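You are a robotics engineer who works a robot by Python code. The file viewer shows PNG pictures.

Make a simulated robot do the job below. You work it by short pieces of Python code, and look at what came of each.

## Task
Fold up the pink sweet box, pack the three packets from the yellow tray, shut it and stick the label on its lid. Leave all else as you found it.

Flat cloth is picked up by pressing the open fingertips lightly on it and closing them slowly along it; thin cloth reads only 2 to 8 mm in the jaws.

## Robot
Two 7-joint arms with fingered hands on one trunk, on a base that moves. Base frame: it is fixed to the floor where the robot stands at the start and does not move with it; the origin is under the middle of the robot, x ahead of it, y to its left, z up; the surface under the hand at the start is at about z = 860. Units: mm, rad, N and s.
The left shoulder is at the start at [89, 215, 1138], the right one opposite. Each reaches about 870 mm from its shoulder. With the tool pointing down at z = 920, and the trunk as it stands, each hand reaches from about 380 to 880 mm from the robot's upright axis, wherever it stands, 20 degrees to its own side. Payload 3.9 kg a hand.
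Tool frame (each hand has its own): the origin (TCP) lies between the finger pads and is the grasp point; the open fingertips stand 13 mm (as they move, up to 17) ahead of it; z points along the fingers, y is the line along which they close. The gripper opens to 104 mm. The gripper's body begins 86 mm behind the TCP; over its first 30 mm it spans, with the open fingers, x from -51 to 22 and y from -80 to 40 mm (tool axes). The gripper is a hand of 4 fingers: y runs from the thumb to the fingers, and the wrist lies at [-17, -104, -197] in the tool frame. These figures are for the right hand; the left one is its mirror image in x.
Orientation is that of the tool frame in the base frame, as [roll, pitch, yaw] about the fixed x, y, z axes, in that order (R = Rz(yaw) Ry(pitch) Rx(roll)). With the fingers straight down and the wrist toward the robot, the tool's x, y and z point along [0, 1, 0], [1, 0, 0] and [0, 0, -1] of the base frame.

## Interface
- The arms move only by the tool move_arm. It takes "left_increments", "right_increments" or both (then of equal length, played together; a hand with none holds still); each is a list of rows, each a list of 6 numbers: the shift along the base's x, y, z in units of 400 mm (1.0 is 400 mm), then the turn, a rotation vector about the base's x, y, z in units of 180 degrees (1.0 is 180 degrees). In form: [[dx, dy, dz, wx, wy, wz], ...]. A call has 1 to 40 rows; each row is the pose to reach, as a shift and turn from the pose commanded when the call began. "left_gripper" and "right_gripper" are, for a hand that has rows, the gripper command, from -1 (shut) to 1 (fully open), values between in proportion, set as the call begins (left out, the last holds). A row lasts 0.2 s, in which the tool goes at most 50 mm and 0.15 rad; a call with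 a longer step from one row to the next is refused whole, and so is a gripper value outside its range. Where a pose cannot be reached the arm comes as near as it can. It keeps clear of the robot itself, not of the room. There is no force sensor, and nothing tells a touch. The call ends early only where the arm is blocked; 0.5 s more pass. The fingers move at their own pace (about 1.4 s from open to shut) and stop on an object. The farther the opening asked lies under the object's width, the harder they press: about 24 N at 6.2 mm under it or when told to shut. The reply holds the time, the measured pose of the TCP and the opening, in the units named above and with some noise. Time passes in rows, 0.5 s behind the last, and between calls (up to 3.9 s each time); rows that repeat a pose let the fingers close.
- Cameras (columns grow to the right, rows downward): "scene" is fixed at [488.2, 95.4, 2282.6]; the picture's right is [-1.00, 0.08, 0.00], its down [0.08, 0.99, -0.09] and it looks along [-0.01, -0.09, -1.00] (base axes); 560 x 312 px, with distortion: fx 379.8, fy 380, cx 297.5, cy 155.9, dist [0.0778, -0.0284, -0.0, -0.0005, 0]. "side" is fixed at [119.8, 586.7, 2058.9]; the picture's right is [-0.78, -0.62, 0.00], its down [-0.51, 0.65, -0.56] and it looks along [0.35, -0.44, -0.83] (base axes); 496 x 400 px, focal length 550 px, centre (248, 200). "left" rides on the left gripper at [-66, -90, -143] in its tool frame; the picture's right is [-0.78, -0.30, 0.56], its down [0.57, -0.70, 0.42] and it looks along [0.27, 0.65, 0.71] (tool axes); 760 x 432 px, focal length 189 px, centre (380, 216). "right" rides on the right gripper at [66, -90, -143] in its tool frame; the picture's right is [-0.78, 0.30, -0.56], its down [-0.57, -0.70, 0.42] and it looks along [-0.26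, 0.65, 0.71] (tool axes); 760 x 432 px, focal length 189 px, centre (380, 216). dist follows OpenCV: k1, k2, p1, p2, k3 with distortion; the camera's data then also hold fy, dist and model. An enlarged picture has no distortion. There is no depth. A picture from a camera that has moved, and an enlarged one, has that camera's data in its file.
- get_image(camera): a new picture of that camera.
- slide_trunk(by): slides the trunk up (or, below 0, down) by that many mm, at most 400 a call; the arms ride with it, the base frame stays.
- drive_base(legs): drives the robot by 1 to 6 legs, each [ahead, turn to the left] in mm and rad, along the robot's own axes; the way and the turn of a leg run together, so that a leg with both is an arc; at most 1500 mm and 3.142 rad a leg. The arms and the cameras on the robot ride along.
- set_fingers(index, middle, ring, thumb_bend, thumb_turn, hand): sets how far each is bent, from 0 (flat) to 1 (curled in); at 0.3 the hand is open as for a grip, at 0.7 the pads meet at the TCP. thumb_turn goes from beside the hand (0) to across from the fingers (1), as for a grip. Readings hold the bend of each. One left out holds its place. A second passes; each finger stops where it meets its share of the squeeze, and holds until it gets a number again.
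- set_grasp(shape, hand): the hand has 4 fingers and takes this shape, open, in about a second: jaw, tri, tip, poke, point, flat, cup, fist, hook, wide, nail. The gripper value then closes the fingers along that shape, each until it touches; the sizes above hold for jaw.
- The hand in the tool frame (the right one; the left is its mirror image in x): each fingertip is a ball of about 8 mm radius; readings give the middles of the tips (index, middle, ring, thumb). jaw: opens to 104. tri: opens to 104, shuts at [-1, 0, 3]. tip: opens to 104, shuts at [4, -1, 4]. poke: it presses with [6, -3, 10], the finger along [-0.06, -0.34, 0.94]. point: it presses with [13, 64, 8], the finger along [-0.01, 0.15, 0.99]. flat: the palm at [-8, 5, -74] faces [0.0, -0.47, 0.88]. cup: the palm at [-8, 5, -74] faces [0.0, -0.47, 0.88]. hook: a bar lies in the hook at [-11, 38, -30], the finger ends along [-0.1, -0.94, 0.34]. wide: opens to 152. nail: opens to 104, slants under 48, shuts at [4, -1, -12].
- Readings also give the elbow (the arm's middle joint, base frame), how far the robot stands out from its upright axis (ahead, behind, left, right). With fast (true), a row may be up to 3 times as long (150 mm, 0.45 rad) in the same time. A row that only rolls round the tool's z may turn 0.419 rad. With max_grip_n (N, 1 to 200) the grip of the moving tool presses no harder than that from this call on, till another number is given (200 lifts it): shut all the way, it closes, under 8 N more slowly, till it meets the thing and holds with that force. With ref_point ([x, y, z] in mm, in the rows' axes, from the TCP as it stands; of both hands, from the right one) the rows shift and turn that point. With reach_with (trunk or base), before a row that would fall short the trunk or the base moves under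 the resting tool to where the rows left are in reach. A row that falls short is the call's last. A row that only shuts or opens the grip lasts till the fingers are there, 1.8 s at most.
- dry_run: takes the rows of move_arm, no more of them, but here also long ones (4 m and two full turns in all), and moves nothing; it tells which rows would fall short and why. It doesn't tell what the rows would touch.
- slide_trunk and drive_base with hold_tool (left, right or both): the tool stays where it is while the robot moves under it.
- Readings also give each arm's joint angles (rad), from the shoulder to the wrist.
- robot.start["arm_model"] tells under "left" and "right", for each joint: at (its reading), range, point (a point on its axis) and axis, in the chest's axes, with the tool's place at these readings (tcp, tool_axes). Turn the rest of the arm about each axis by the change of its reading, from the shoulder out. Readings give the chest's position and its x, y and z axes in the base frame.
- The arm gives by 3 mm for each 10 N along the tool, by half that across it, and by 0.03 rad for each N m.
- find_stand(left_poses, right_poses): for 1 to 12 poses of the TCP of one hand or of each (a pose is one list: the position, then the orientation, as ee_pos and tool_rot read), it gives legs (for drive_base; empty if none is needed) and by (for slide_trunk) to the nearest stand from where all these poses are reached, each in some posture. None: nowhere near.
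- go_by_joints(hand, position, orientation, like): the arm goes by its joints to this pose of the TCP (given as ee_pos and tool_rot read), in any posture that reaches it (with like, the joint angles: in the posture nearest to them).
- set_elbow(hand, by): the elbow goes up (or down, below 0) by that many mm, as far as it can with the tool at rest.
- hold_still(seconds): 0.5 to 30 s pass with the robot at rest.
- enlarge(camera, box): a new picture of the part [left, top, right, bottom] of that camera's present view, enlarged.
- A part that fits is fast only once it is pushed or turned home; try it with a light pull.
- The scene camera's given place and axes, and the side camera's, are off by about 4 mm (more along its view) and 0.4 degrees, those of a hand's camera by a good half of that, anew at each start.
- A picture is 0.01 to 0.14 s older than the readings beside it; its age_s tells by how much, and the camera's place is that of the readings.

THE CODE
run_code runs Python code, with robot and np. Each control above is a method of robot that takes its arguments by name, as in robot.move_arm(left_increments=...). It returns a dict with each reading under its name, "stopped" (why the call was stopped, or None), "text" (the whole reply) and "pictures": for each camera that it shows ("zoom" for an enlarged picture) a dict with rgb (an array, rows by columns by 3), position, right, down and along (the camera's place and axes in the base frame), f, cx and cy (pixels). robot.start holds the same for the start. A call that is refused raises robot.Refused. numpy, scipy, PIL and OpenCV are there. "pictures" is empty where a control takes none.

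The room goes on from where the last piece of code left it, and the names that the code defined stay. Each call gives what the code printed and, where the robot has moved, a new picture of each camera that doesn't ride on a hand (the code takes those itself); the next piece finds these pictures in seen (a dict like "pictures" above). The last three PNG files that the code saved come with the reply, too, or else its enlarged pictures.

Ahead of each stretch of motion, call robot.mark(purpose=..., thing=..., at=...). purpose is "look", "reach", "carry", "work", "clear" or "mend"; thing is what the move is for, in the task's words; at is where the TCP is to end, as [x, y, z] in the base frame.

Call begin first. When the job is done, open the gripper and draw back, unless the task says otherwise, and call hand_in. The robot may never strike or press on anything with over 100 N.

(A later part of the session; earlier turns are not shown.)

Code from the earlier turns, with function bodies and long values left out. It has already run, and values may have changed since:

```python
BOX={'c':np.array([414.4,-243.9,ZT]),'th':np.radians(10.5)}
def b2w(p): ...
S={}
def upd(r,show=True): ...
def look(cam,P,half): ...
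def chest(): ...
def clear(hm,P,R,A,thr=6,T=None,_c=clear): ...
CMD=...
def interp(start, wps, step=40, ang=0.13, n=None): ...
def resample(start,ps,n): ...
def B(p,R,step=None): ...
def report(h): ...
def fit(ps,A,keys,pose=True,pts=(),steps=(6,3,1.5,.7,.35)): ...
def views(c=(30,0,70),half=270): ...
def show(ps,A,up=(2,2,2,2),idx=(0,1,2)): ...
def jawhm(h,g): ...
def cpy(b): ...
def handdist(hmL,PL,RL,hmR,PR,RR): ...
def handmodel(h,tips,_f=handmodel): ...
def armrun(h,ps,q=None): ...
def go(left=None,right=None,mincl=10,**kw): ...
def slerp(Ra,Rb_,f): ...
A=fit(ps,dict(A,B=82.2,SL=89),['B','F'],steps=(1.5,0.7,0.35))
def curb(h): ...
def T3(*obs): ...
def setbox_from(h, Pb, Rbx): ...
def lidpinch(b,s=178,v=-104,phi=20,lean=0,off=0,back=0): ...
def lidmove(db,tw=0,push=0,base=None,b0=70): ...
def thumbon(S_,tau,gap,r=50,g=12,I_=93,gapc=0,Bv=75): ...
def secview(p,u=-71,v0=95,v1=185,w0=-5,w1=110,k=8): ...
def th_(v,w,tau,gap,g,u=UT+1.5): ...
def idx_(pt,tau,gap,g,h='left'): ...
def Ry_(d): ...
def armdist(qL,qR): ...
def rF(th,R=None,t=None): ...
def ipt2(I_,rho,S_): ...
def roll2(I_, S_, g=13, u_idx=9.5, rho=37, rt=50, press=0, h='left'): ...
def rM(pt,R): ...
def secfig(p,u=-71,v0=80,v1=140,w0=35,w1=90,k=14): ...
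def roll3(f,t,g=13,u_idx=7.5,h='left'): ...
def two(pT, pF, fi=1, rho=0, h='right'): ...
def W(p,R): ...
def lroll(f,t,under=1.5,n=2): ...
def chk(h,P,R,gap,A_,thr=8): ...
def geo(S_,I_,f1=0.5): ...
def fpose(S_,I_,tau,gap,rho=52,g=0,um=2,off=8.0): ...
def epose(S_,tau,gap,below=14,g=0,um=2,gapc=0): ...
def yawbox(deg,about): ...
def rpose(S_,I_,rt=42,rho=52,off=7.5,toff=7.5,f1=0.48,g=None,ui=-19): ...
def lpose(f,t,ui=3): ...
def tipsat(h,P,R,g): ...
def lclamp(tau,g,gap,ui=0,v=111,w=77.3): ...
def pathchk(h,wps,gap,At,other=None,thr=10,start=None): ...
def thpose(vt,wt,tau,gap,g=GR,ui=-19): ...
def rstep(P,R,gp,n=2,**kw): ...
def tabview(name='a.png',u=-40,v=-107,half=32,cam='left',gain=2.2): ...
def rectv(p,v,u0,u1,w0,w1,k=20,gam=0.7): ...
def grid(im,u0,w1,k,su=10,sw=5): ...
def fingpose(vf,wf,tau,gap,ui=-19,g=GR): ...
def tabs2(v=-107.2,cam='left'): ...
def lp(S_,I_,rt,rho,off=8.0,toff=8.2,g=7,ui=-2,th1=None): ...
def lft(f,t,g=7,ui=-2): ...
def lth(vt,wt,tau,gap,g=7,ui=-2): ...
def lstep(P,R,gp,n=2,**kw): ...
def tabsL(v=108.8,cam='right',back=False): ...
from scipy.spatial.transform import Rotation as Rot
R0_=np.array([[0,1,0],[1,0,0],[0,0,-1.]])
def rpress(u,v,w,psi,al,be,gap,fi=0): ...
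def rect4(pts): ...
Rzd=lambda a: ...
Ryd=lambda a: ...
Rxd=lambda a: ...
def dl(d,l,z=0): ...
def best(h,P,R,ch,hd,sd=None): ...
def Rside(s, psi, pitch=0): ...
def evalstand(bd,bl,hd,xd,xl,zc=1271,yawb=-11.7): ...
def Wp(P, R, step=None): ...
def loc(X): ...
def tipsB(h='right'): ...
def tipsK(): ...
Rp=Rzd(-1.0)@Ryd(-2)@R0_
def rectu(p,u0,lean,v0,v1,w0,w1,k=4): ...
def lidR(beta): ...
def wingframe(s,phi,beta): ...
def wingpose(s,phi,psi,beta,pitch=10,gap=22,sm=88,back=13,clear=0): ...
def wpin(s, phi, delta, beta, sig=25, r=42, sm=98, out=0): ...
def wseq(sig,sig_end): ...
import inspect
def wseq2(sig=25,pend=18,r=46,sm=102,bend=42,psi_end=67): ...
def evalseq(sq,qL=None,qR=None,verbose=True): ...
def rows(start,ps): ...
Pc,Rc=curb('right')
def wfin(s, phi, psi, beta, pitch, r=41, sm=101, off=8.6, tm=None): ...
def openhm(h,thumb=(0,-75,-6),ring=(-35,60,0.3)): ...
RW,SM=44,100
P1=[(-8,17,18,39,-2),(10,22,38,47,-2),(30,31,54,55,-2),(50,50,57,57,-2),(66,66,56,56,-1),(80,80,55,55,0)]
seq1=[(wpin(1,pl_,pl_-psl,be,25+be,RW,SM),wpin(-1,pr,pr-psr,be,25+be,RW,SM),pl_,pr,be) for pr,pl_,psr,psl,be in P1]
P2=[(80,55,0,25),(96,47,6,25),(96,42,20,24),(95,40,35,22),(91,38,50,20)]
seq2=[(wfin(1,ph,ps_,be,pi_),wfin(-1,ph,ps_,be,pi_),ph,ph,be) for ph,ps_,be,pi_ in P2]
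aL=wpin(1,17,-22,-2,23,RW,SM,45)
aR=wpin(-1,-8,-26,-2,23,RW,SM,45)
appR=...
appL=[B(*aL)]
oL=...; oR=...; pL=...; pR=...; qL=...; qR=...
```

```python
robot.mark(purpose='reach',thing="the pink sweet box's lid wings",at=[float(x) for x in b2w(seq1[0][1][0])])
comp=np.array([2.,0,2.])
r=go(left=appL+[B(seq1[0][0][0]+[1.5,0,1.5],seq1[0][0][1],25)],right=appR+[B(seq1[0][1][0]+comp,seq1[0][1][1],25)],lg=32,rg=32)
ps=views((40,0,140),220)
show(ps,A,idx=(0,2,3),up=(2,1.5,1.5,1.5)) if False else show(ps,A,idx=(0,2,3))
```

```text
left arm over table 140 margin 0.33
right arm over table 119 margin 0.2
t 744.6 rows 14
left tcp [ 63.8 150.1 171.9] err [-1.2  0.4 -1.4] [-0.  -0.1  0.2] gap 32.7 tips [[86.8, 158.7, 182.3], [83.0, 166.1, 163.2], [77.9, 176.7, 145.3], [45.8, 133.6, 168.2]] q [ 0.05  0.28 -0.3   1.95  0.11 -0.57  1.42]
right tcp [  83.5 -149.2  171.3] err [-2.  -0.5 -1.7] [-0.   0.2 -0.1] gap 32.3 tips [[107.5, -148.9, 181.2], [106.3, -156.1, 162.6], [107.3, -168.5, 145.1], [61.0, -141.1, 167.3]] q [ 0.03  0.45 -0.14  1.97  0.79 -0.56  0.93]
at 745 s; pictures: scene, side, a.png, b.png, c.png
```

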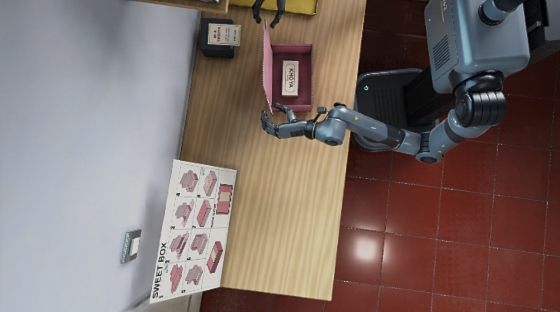

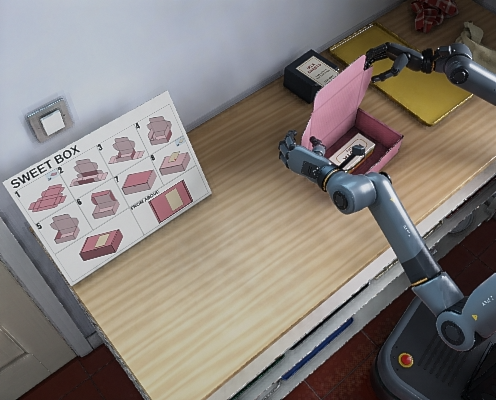

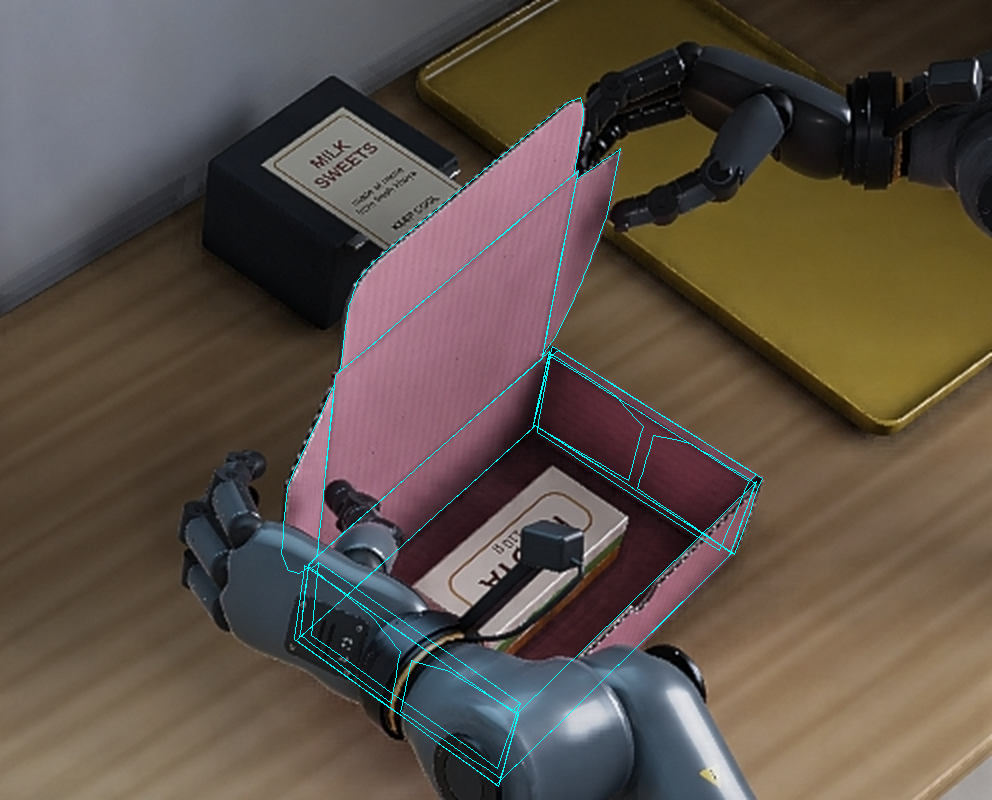

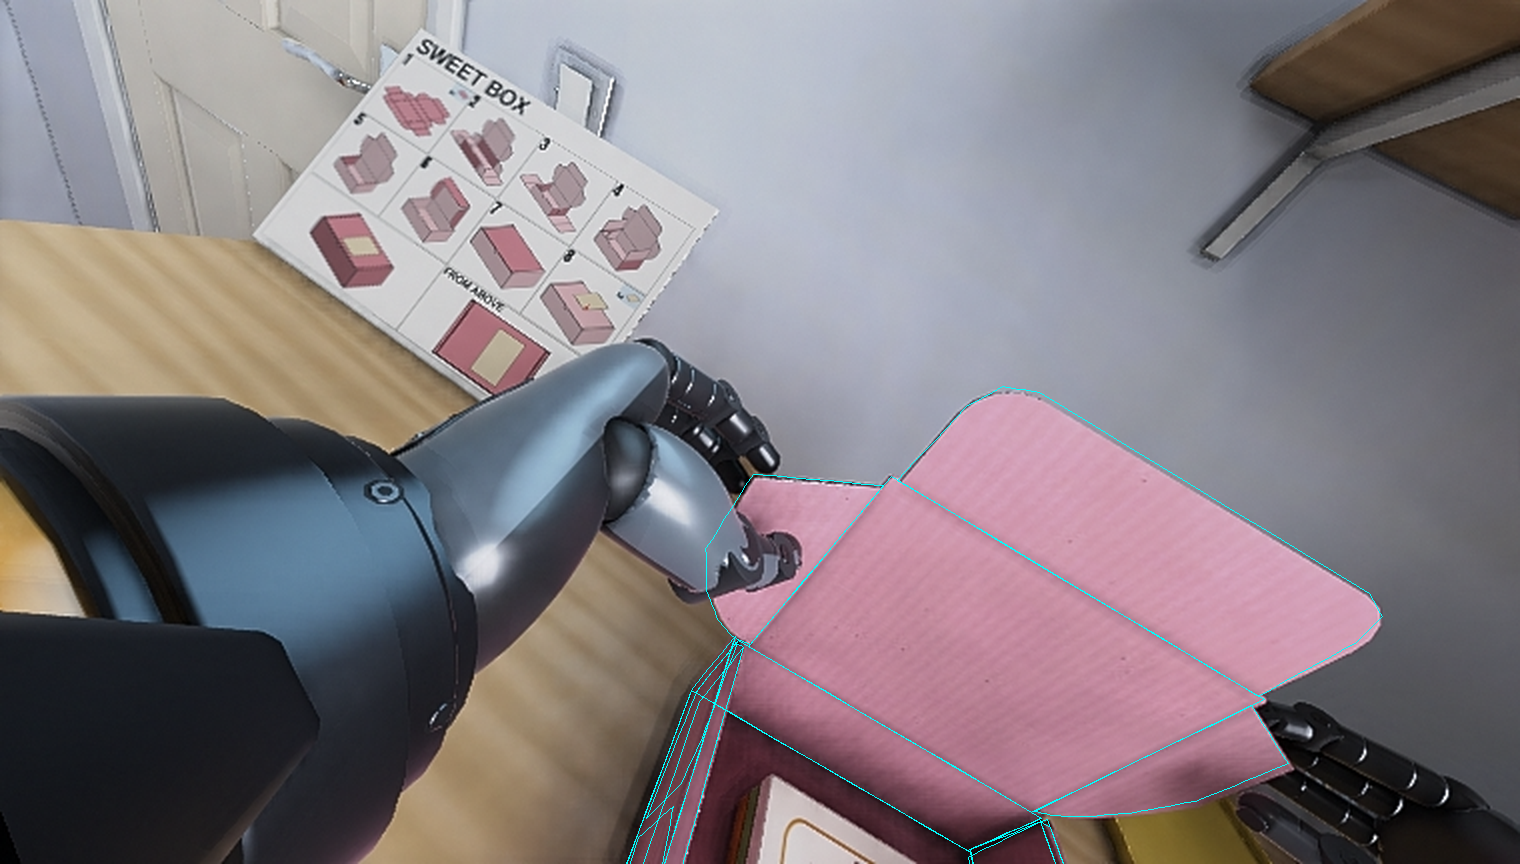

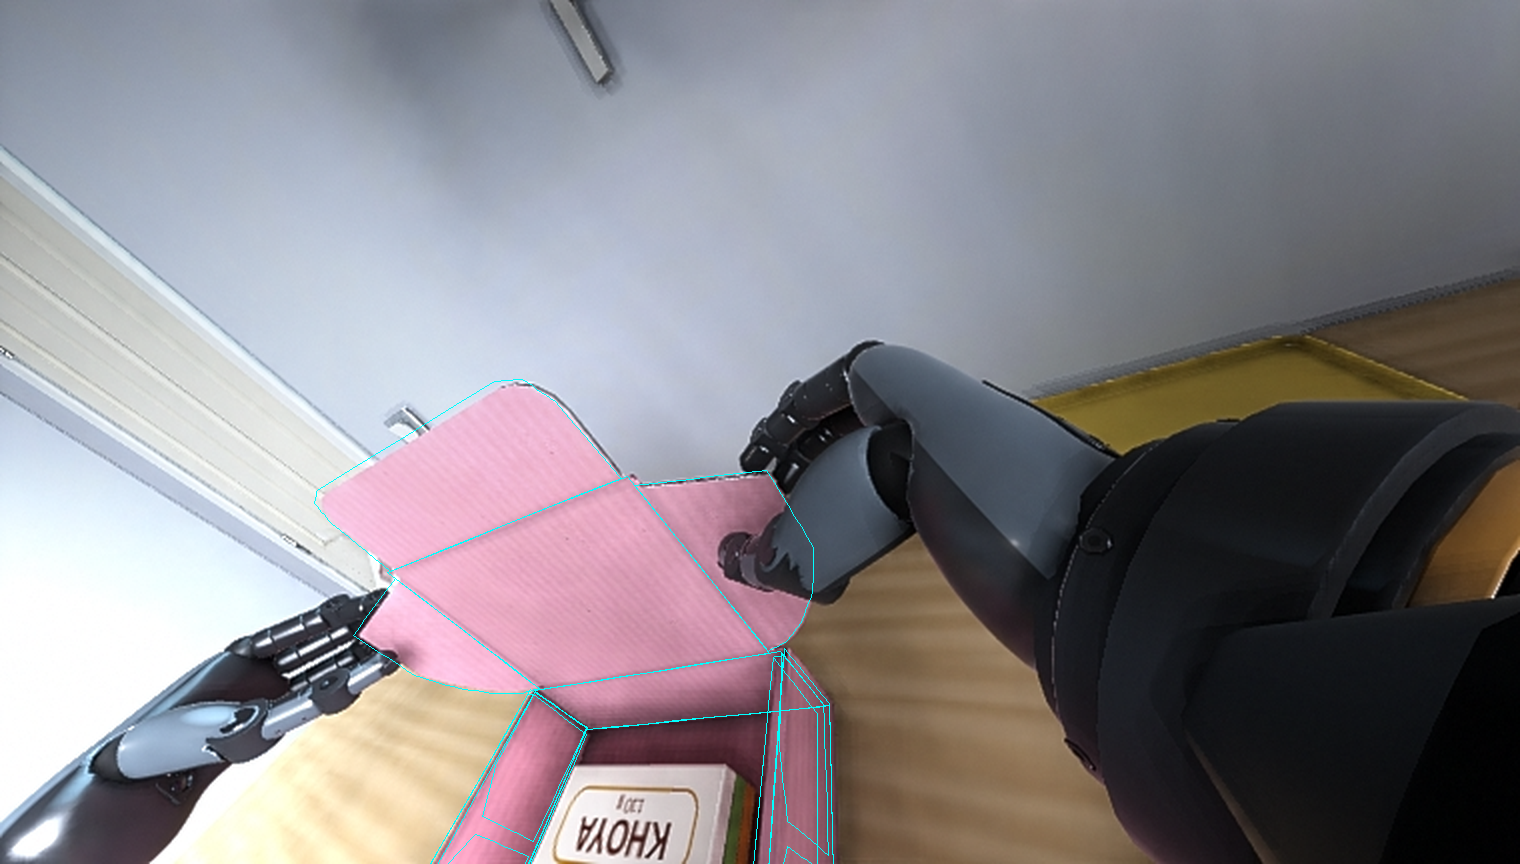

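```python
cL=np.array([1.5,0,1.5]); cR=np.array([2.,0,2.])
robot.mark(purpose='work',thing="the pink sweet box's lid wings",at=[float(x) for x in b2w(seq1[3][1][0])])
r=go(left=[CMD['left']],right=[CMD['right']],lg=0,rg=0,max_grip_n=10)
print(S['left_bend'],S['right_bend'])
def sub(sq,i0,i1,k=3):
    L=[];R=[]
    for i in range(i0,i1):
        for t in np.arange(1,k+1)/k:
            for j,(o,c) in enumerate(((L,cL),(R,cR))):
                a,b=sq[i][j],sq[i+1][j]; o.append(B(a[0]+(b[0]-a[0])*t+c,slerp(a[1],b[1],t),50))
    return L,R
if S['left_finger_gap']<9 and S['right_finger_gap']<9:
    L,R_=sub(seq1,0,3)
    r=go(left=L,right=R_,ang=0.15)
    print(S['left_bend'],S['right_bend'])
ps=views((30,0,140),200)
A1=dict(A,wL=50,wR=50)
show(ps,A1,idx=(1,2,3))
```

```text
left arm over table 139 margin 0.57
right arm over table 117 margin 0.54
t 747.5 rows 1
left tcp [ 64.2 150.4 171.8] err [-0.8  0.6 -1.5] [-0.1 -0.2  0.1] gap 1.6 tips [[70.8, 148.3, 177.1], [69.4, 156.2, 160.7], [64.6, 164.8, 144.9], [57.5, 142.4, 169.8]] q [ 0.05  0.28 -0.3   1.95  0.11 -0.56  1.41]
right tcp [  83.2 -149.   171. ] err [-2.3 -0.3 -2. ] [0.1 0.2 0.2] gap 1.3 tips [[88.7, -145.6, 177.1], [89.5, -151.6, 159.9], [88.4, -160.6, 143.7], [73.4, -145.0, 168.5]] q [ 0.03  0.45 -0.14  1.97  0.8  -0.56  0.93]
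[0.7, 0.71, 0.71, 0.68, 1.0] [0.71, 0.71, 0.71, 0.67, 1.0]
left arm over table 121 margin 0.42
right arm over table 109 margin 0.31
t 750.9 rows 9
left tcp [ 41.2 139.7 173.5] err [-2.3  4.4 -0.6] [ 0.3 -0.1  0.1] gap 0.1 tips [[48.5, 140.1, 178.2], [43.3, 146.3, 161.8], [34.8, 152.0, 146.4], [37.4, 129.9, 172.3]] q [-0.04  0.03 -0.39  1.97 -0.55 -0.78  1.83]
right tcp [  41.8 -134.5  171.3] err [-2.2 -2.2 -3.3] [-0.1 -0.1 -0.2] gap 1.8 tips [[48.8, -135.8, 176.6], [43.6, -139.9, 159.6], [35.3, -145.0, 143.8], [37.4, -125.4, 170.2]] q [-0.08  0.21 -0.48  2.03 -0.74 -0.94  2.19]
[0.7, 0.71, 0.71, 0.69, 1.0] [0.71, 0.71, 0.71, 0.68, 1.0]
at 751 s; pictures: scene, side, a.png, b.png, c.png
```

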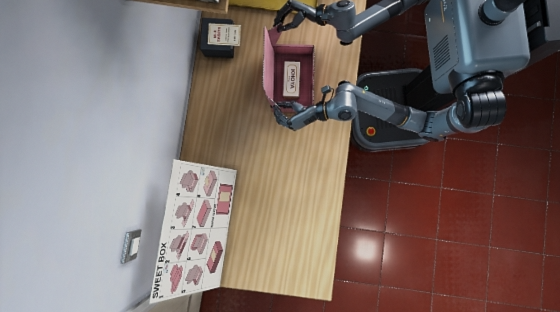

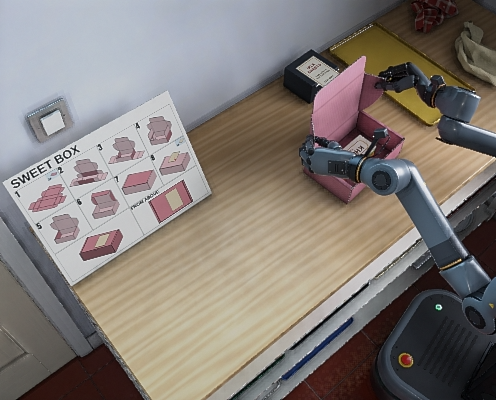

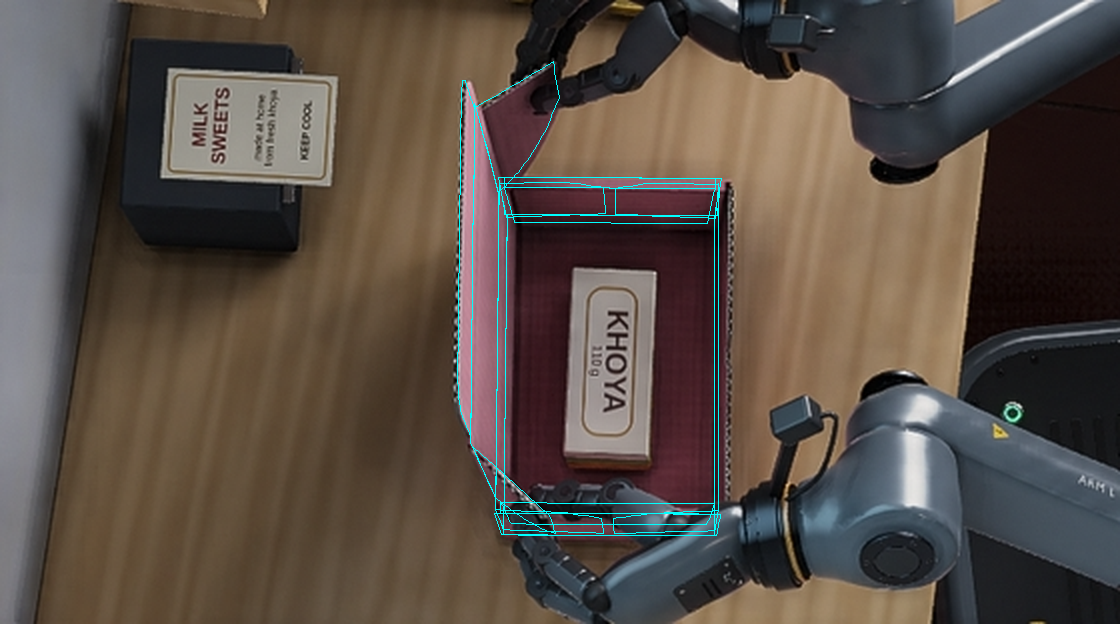

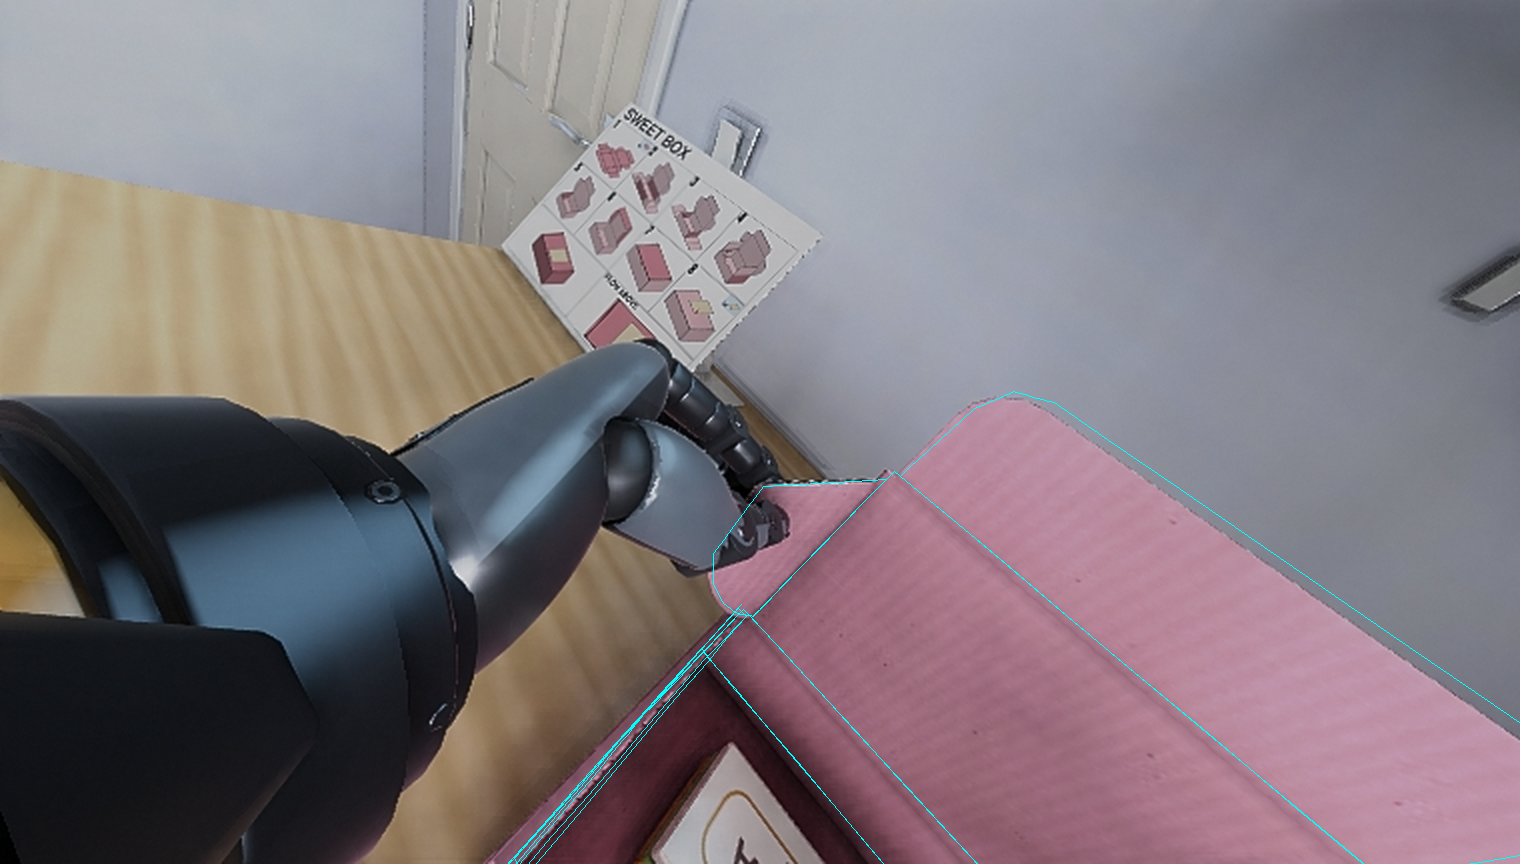

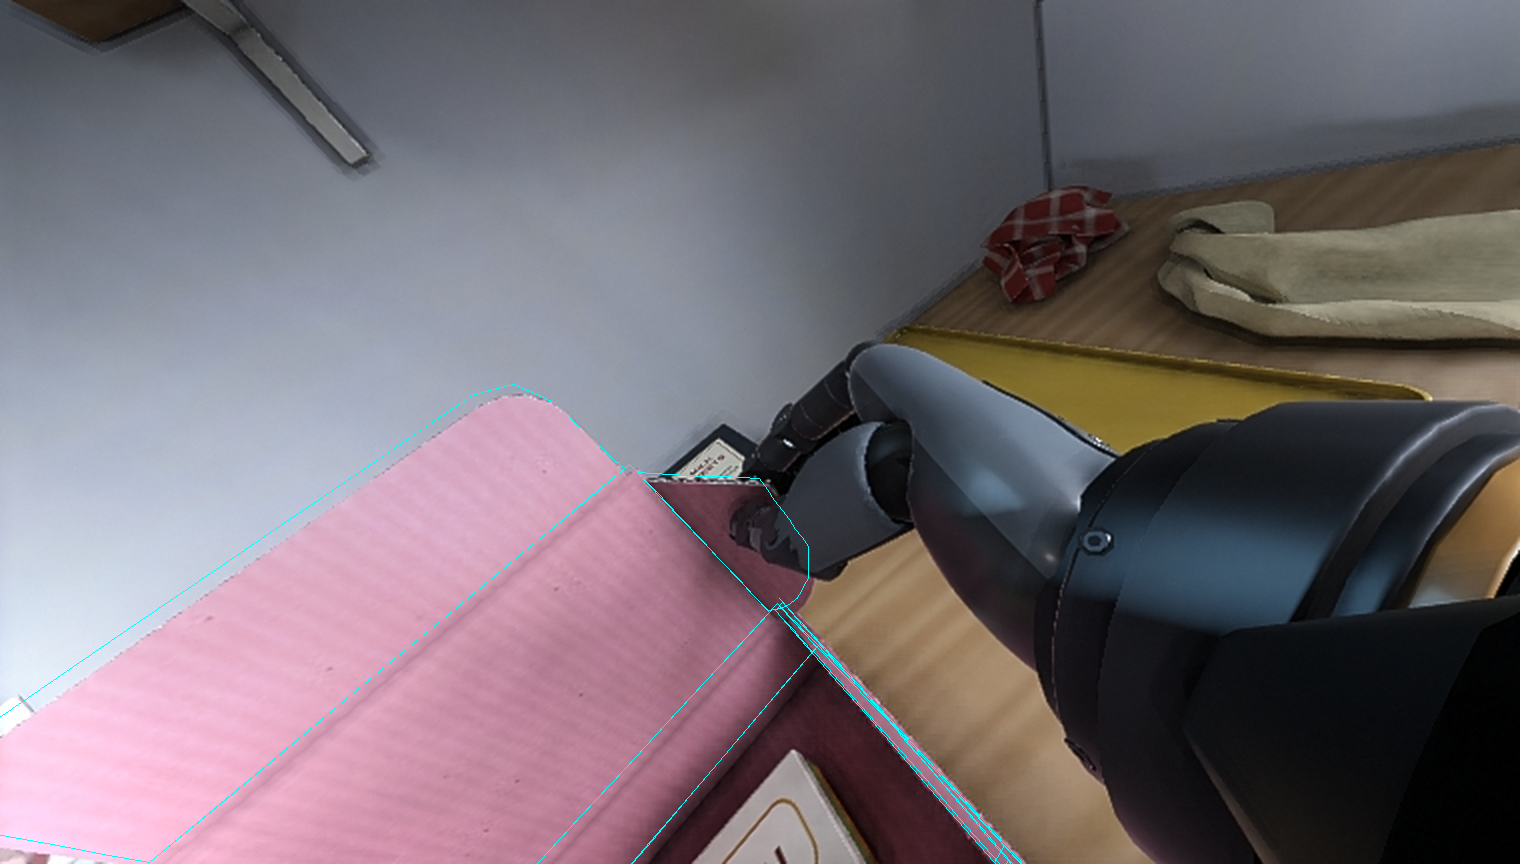

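```python
B0=cpy(BOX)
ps2=[look('side',b2w((20,0,100)),180),look('scene',b2w((20,0,100)),170),ps[2],ps[3]]
A2=fit(ps2,A1,['lid','wL','wR','F','B','tuck'],pose=True)
print(B0,BOX,np.degrees(BOX['th']),A2)
show(ps2,A2,idx=(0,1,3))
for h in('left','right'): report(h)
```

```text
{'B': 89.0, 'lid': -1.0, 'wL': 50.7, 'wR': 42.1, 'tuck': -3.3, 'SL': 90, 'SR': 90, 'F': 88.0, 'eFL': 88, 'eFR': 88, 'eBR': 88, 'eBL': 88, 'IL': 180, 'roll': 0, 'pitch': 0.0, 'IR': 180, 'rollL': 0} shift [-3.9  3.3  0. ] dth -0.89 edge u -240.9
{'c': array([ 471.77, -321.57,  862.5 ]), 'th': np.float64(-0.08751358166898199)} {'c': array([ 468.15, -317.97,  862.5 ]), 'th': np.float64(-0.10304701201173154)} -5.904158879706116 {'B': 89.0, 'lid': -1.0, 'wL': 50.7, 'wR': 42.15, 'tuck': -3.3499999999999996, 'SL': 90, 'SR': 90, 'F': 88.05, 'eFL': 88, 'eFR': 88, 'eBR': 88, 'eBL': 88, 'IL': 180, 'roll': 0, 'pitch': 0.0, 'IR': 180, 'rollL': 0}
left tcp [ 43.  137.1 173.5] err [-2.3  4.4 -0.6] [ 0.3 -0.1  0.1] gap 0.1 tips [[50.3, 137.7, 178.2], [45.0, 143.7, 161.8], [36.4, 149.3, 146.4], [39.4, 127.2, 172.3]] q [-0.04  0.03 -0.39  1.97 -0.55 -0.78  1.83]
right tcp [  47.8 -137.   171.3] err [-2.2 -2.2 -3.3] [-0.1 -0.1 -0.2] gap 1.8 tips [[54.8, -138.2, 176.6], [49.8, -142.4, 159.6], [41.6, -147.6, 143.8], [43.3, -128.0, 170.2]] q [-0.08  0.21 -0.48  2.03 -0.74 -0.94  2.19]
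at 751 s; pictures: a.png, b.png, c.png
```

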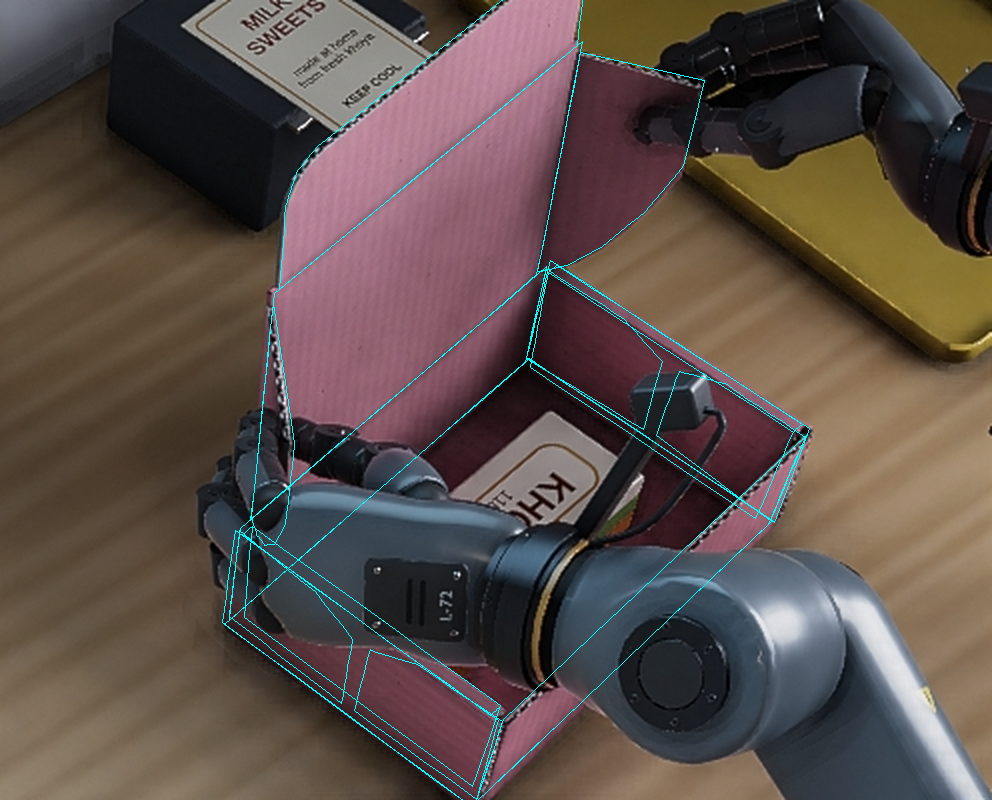

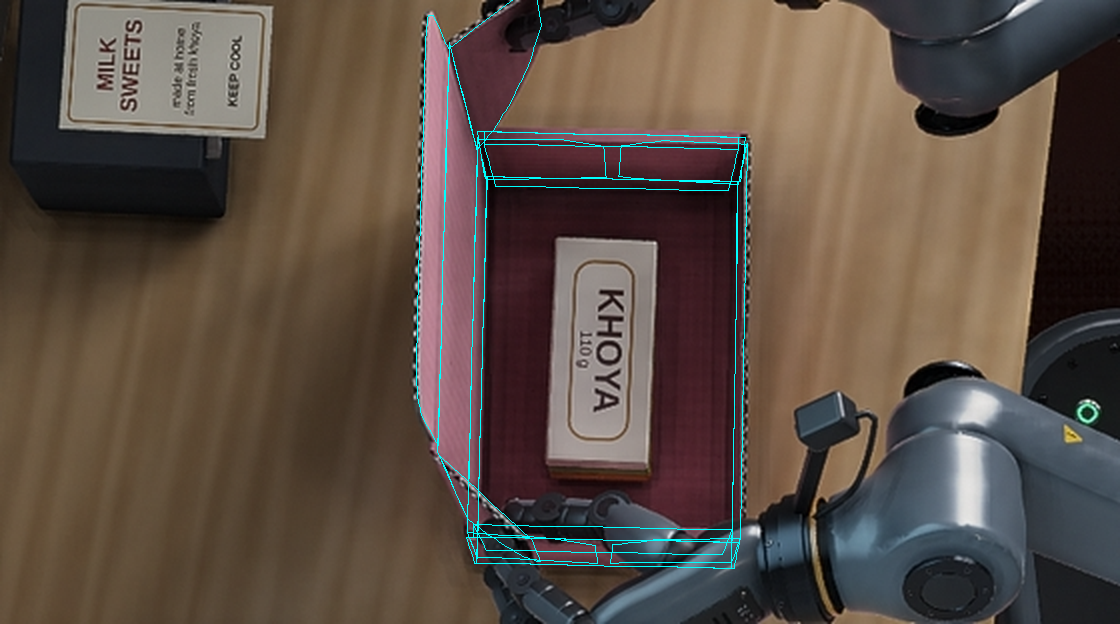

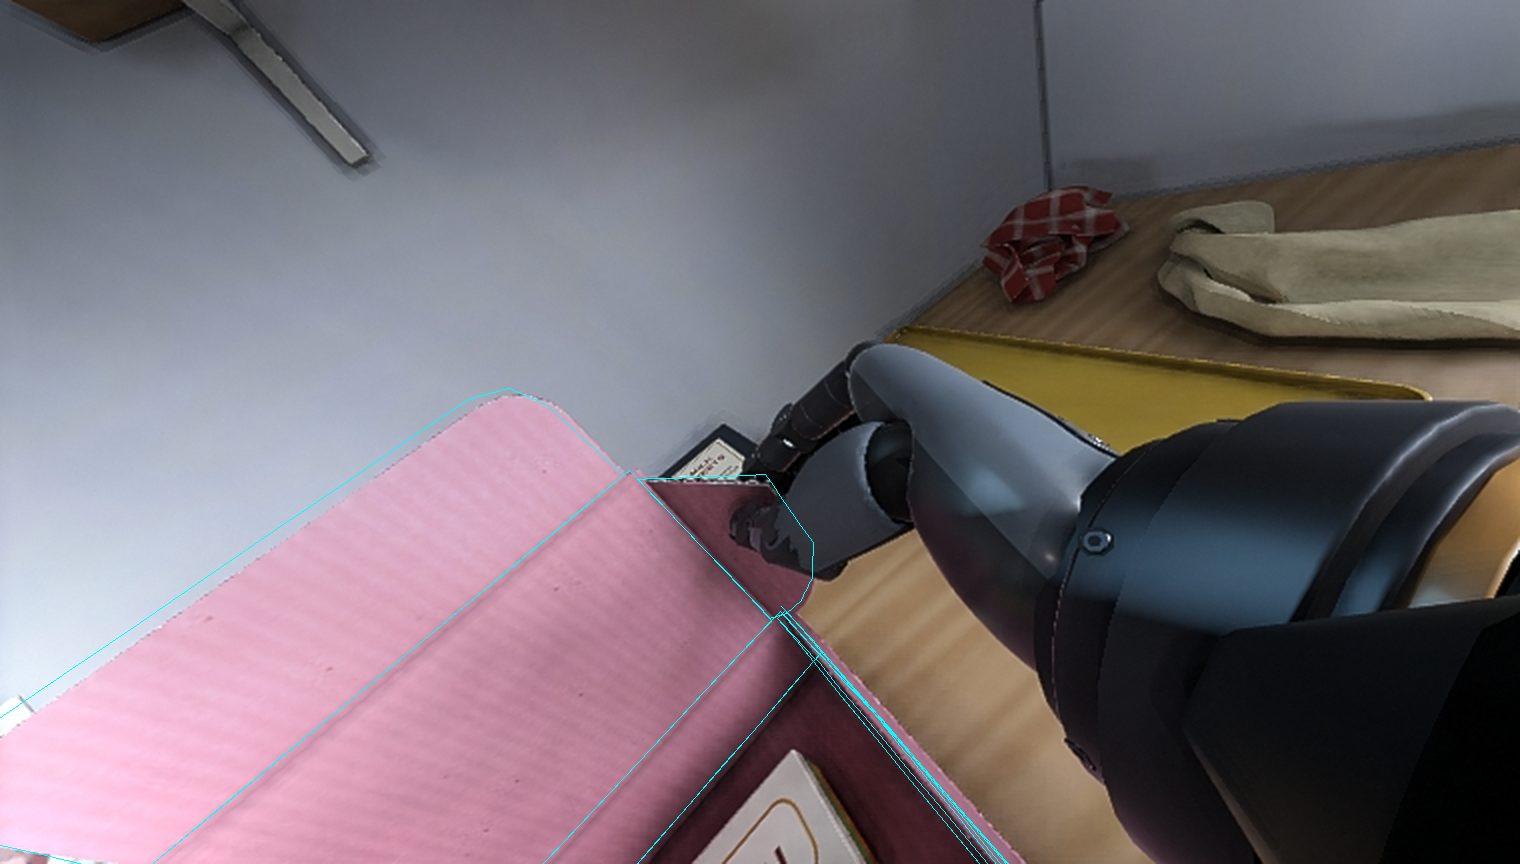

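```python
A=dict(A2)
cL=np.array([1.5,-2.5,1.0]); cR=np.array([2.,2.,2.5])
robot.mark(purpose='work',thing="the pink sweet box's lid wings",at=[float(x) for x in b2w(seq1[5][1][0])])
L,R_=sub(seq1,3,5,k=2)
r=go(left=L,right=R_,ang=0.15)
print(S['left_bend'],S['right_bend'])
ps=views((30,0,120),180)
A1=dict(A,wL=80,wR=80)
Bs=cpy(BOX); A2=fit(ps,A1,['lid','wL','wR','tuck'],pose=True)
show(ps,A2,idx=(1,2,3))
for h in('left','right'): report(h)
```

```text
left arm over table 150 margin 0.46
right arm over table 118 margin 0.43
t 752.3 rows 4
left tcp [ 28.4 116.9 172.2] err [-2.   4.5 -0.1] [ 0.3 -0.1  0.6] gap 0.0 tips [[36.1, 118.3, 176.1], [29.3, 121.2, 159.4], [17.9, 124.3, 144.4], [24.8, 106.2, 172.6]] q [-0.03  0.1  -0.45  2.05 -0.42 -0.93  1.98]
right tcp [  29.3 -113.8  171.3] err [-1.6 -4.  -2.5] [-0.3  0.2 -0.6] gap 1.0 tips [[37.9, -116.6, 176.3], [30.8, -118.8, 158.5], [19.0, -118.5, 143.3], [25.6, -102.9, 172.4]] q [-0.06  0.23 -0.56  2.09 -0.65 -1.1   2.33]
[0.7, 0.71, 0.71, 0.69, 1.0] [0.71, 0.7, 0.71, 0.68, 1.0]
{'B': 89.0, 'lid': -1.0, 'wL': 79.2, 'wR': 80.7, 'tuck': 0.5, 'SL': 90, 'SR': 90, 'F': 88.0, 'eFL': 88, 'eFR': 88, 'eBR': 88, 'eBL': 88, 'IL': 180, 'roll': 0, 'pitch': 0.0, 'IR': 180, 'rollL': 0} shift [-3.6  0.8  0. ] dth -0.43 edge u -237.2
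left tcp [ 31.2 116.3 172.2] err [-2.1  4.5 -0.1] [ 0.3 -0.1  0.6] gap 0.0 tips [[38.8, 117.8, 176.1], [32.0, 120.6, 159.4], [20.6, 123.6, 144.4], [27.6, 105.5, 172.6]] q [-0.03  0.1  -0.45  2.05 -0.42 -0.93  1.98]
right tcp [  33.8 -114.4  171.3] err [-1.6 -4.  -2.5] [-0.3  0.2 -0.6] gap 1.0 tips [[42.4, -117.2, 176.3], [35.3, -119.4, 158.5], [23.5, -119.2, 143.3], [30.0, -103.5, 172.4]] q [-0.06  0.23 -0.56  2.09 -0.65 -1.1   2.33]
at 752 s; pictures: scene, side, a.png, b.png, c.png
```

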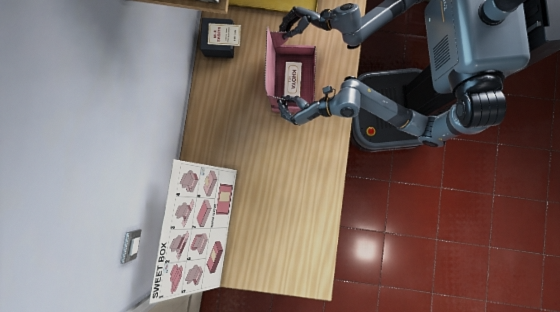

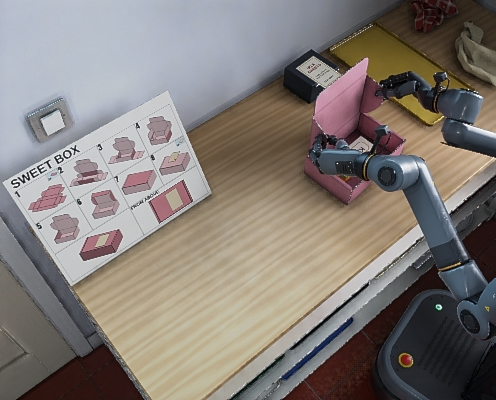

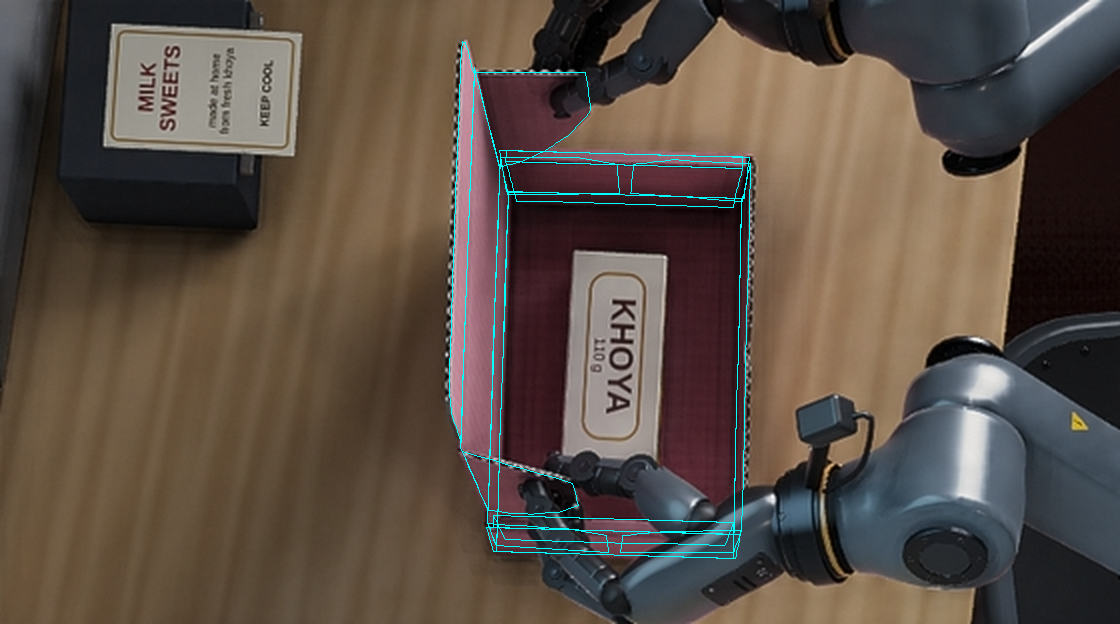

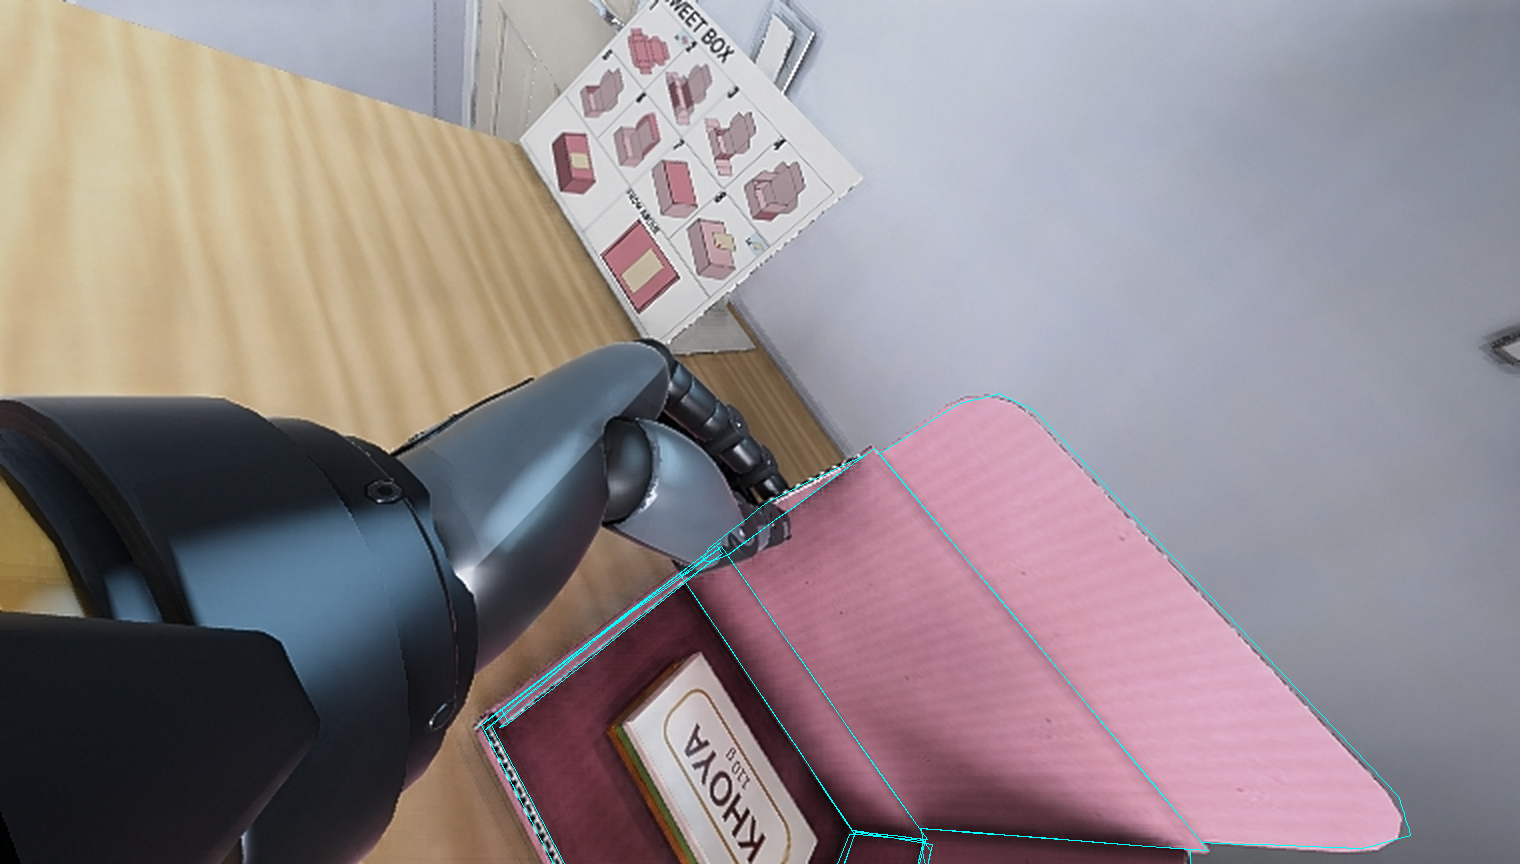

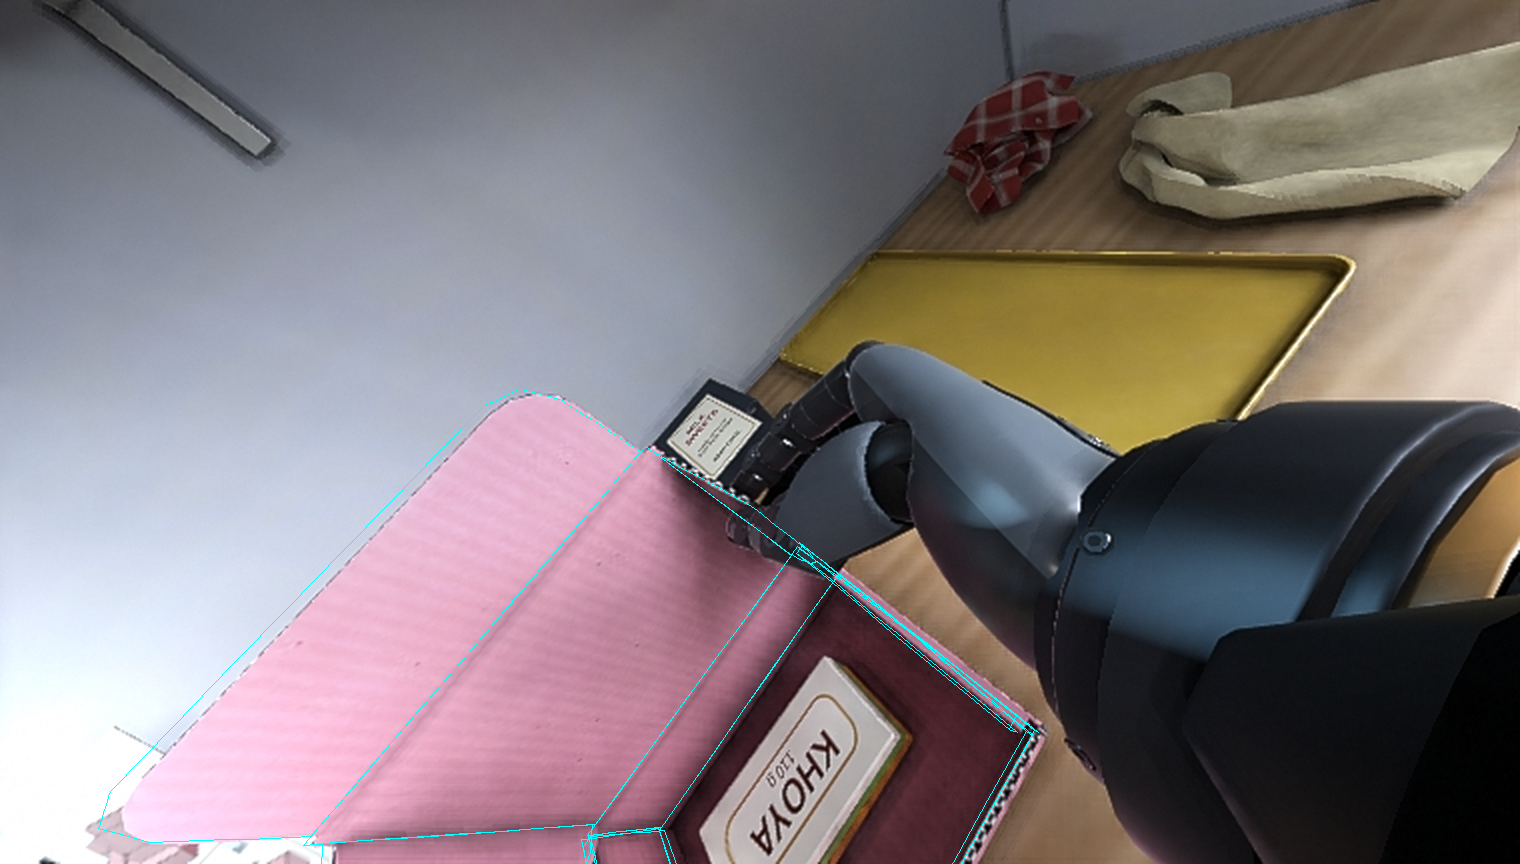

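```python
A=dict(A2)
r=robot.set_fingers(hand='left',thumb_bend=0.15,ring=0.35); upd(r,False)
r=robot.set_fingers(hand='right',thumb_bend=0.3,ring=0.35); upd(r,False)
for h in('left','right'): report(h); print(S[h+'_bend'],S[h+'_fingertips'])
ps=views((30,0,120),180)
Bs=cpy(BOX); A2=fit(ps,A,['lid','wL','wR','tuck'],pose=True)
show(ps,A2,idx=(0,1,3))
```

```text
left tcp [ 30.4 114.2 172.1] err [-2.8  2.4 -0.1] [-0.  -0.1  0.1] gap 64.9 tips [[40.9, 117.1, 176.0], [31.6, 118.9, 159.3], [41.3, 150.0, 133.9], [-13.4, 58.2, 178.6]] q [-0.03  0.1  -0.46  2.05 -0.41 -0.93  1.97]
[0.68, 0.71, 0.42, 0.15, 1.0] [[-7.6, 7.2, 4.7], [11.5, 6.8, 3.2], [32.7, 42.3, 2.9], [8.5, -70.8, -4.0]]
right tcp [  33.8 -111.6  171.8] err [-1.6 -1.2 -2. ] [ 0.1  0.3 -0.1] gap 43.2 tips [[42.0, -114.4, 175.3], [35.7, -114.7, 158.4], [36.7, -129.7, 137.2], [5.7, -68.4, 174.3]] q [-0.06  0.23 -0.56  2.1  -0.64 -1.1   2.33]
[0.71, 0.7, 0.55, 0.37, 1.0] [[6.4, 6.1, 3.0], [-11.5, 6.0, 4.8], [-31.4, 22.7, 5.2], [-6.4, -51.2, 2.9]]
{'B': 89.0, 'lid': -1.0, 'wL': 89.0, 'wR': 76.7, 'tuck': -1.8, 'SL': 90, 'SR': 90, 'F': 88.0, 'eFL': 88, 'eFR': 88, 'eBR': 88, 'eBL': 88, 'IL': 180, 'roll': 0, 'pitch': 0.0, 'IR': 180, 'rollL': 0} shift [-1.2  6.   0. ] dth -0.45 edge u -235.5
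at 755 s; pictures: scene, side, a.png, b.png, c.png
```

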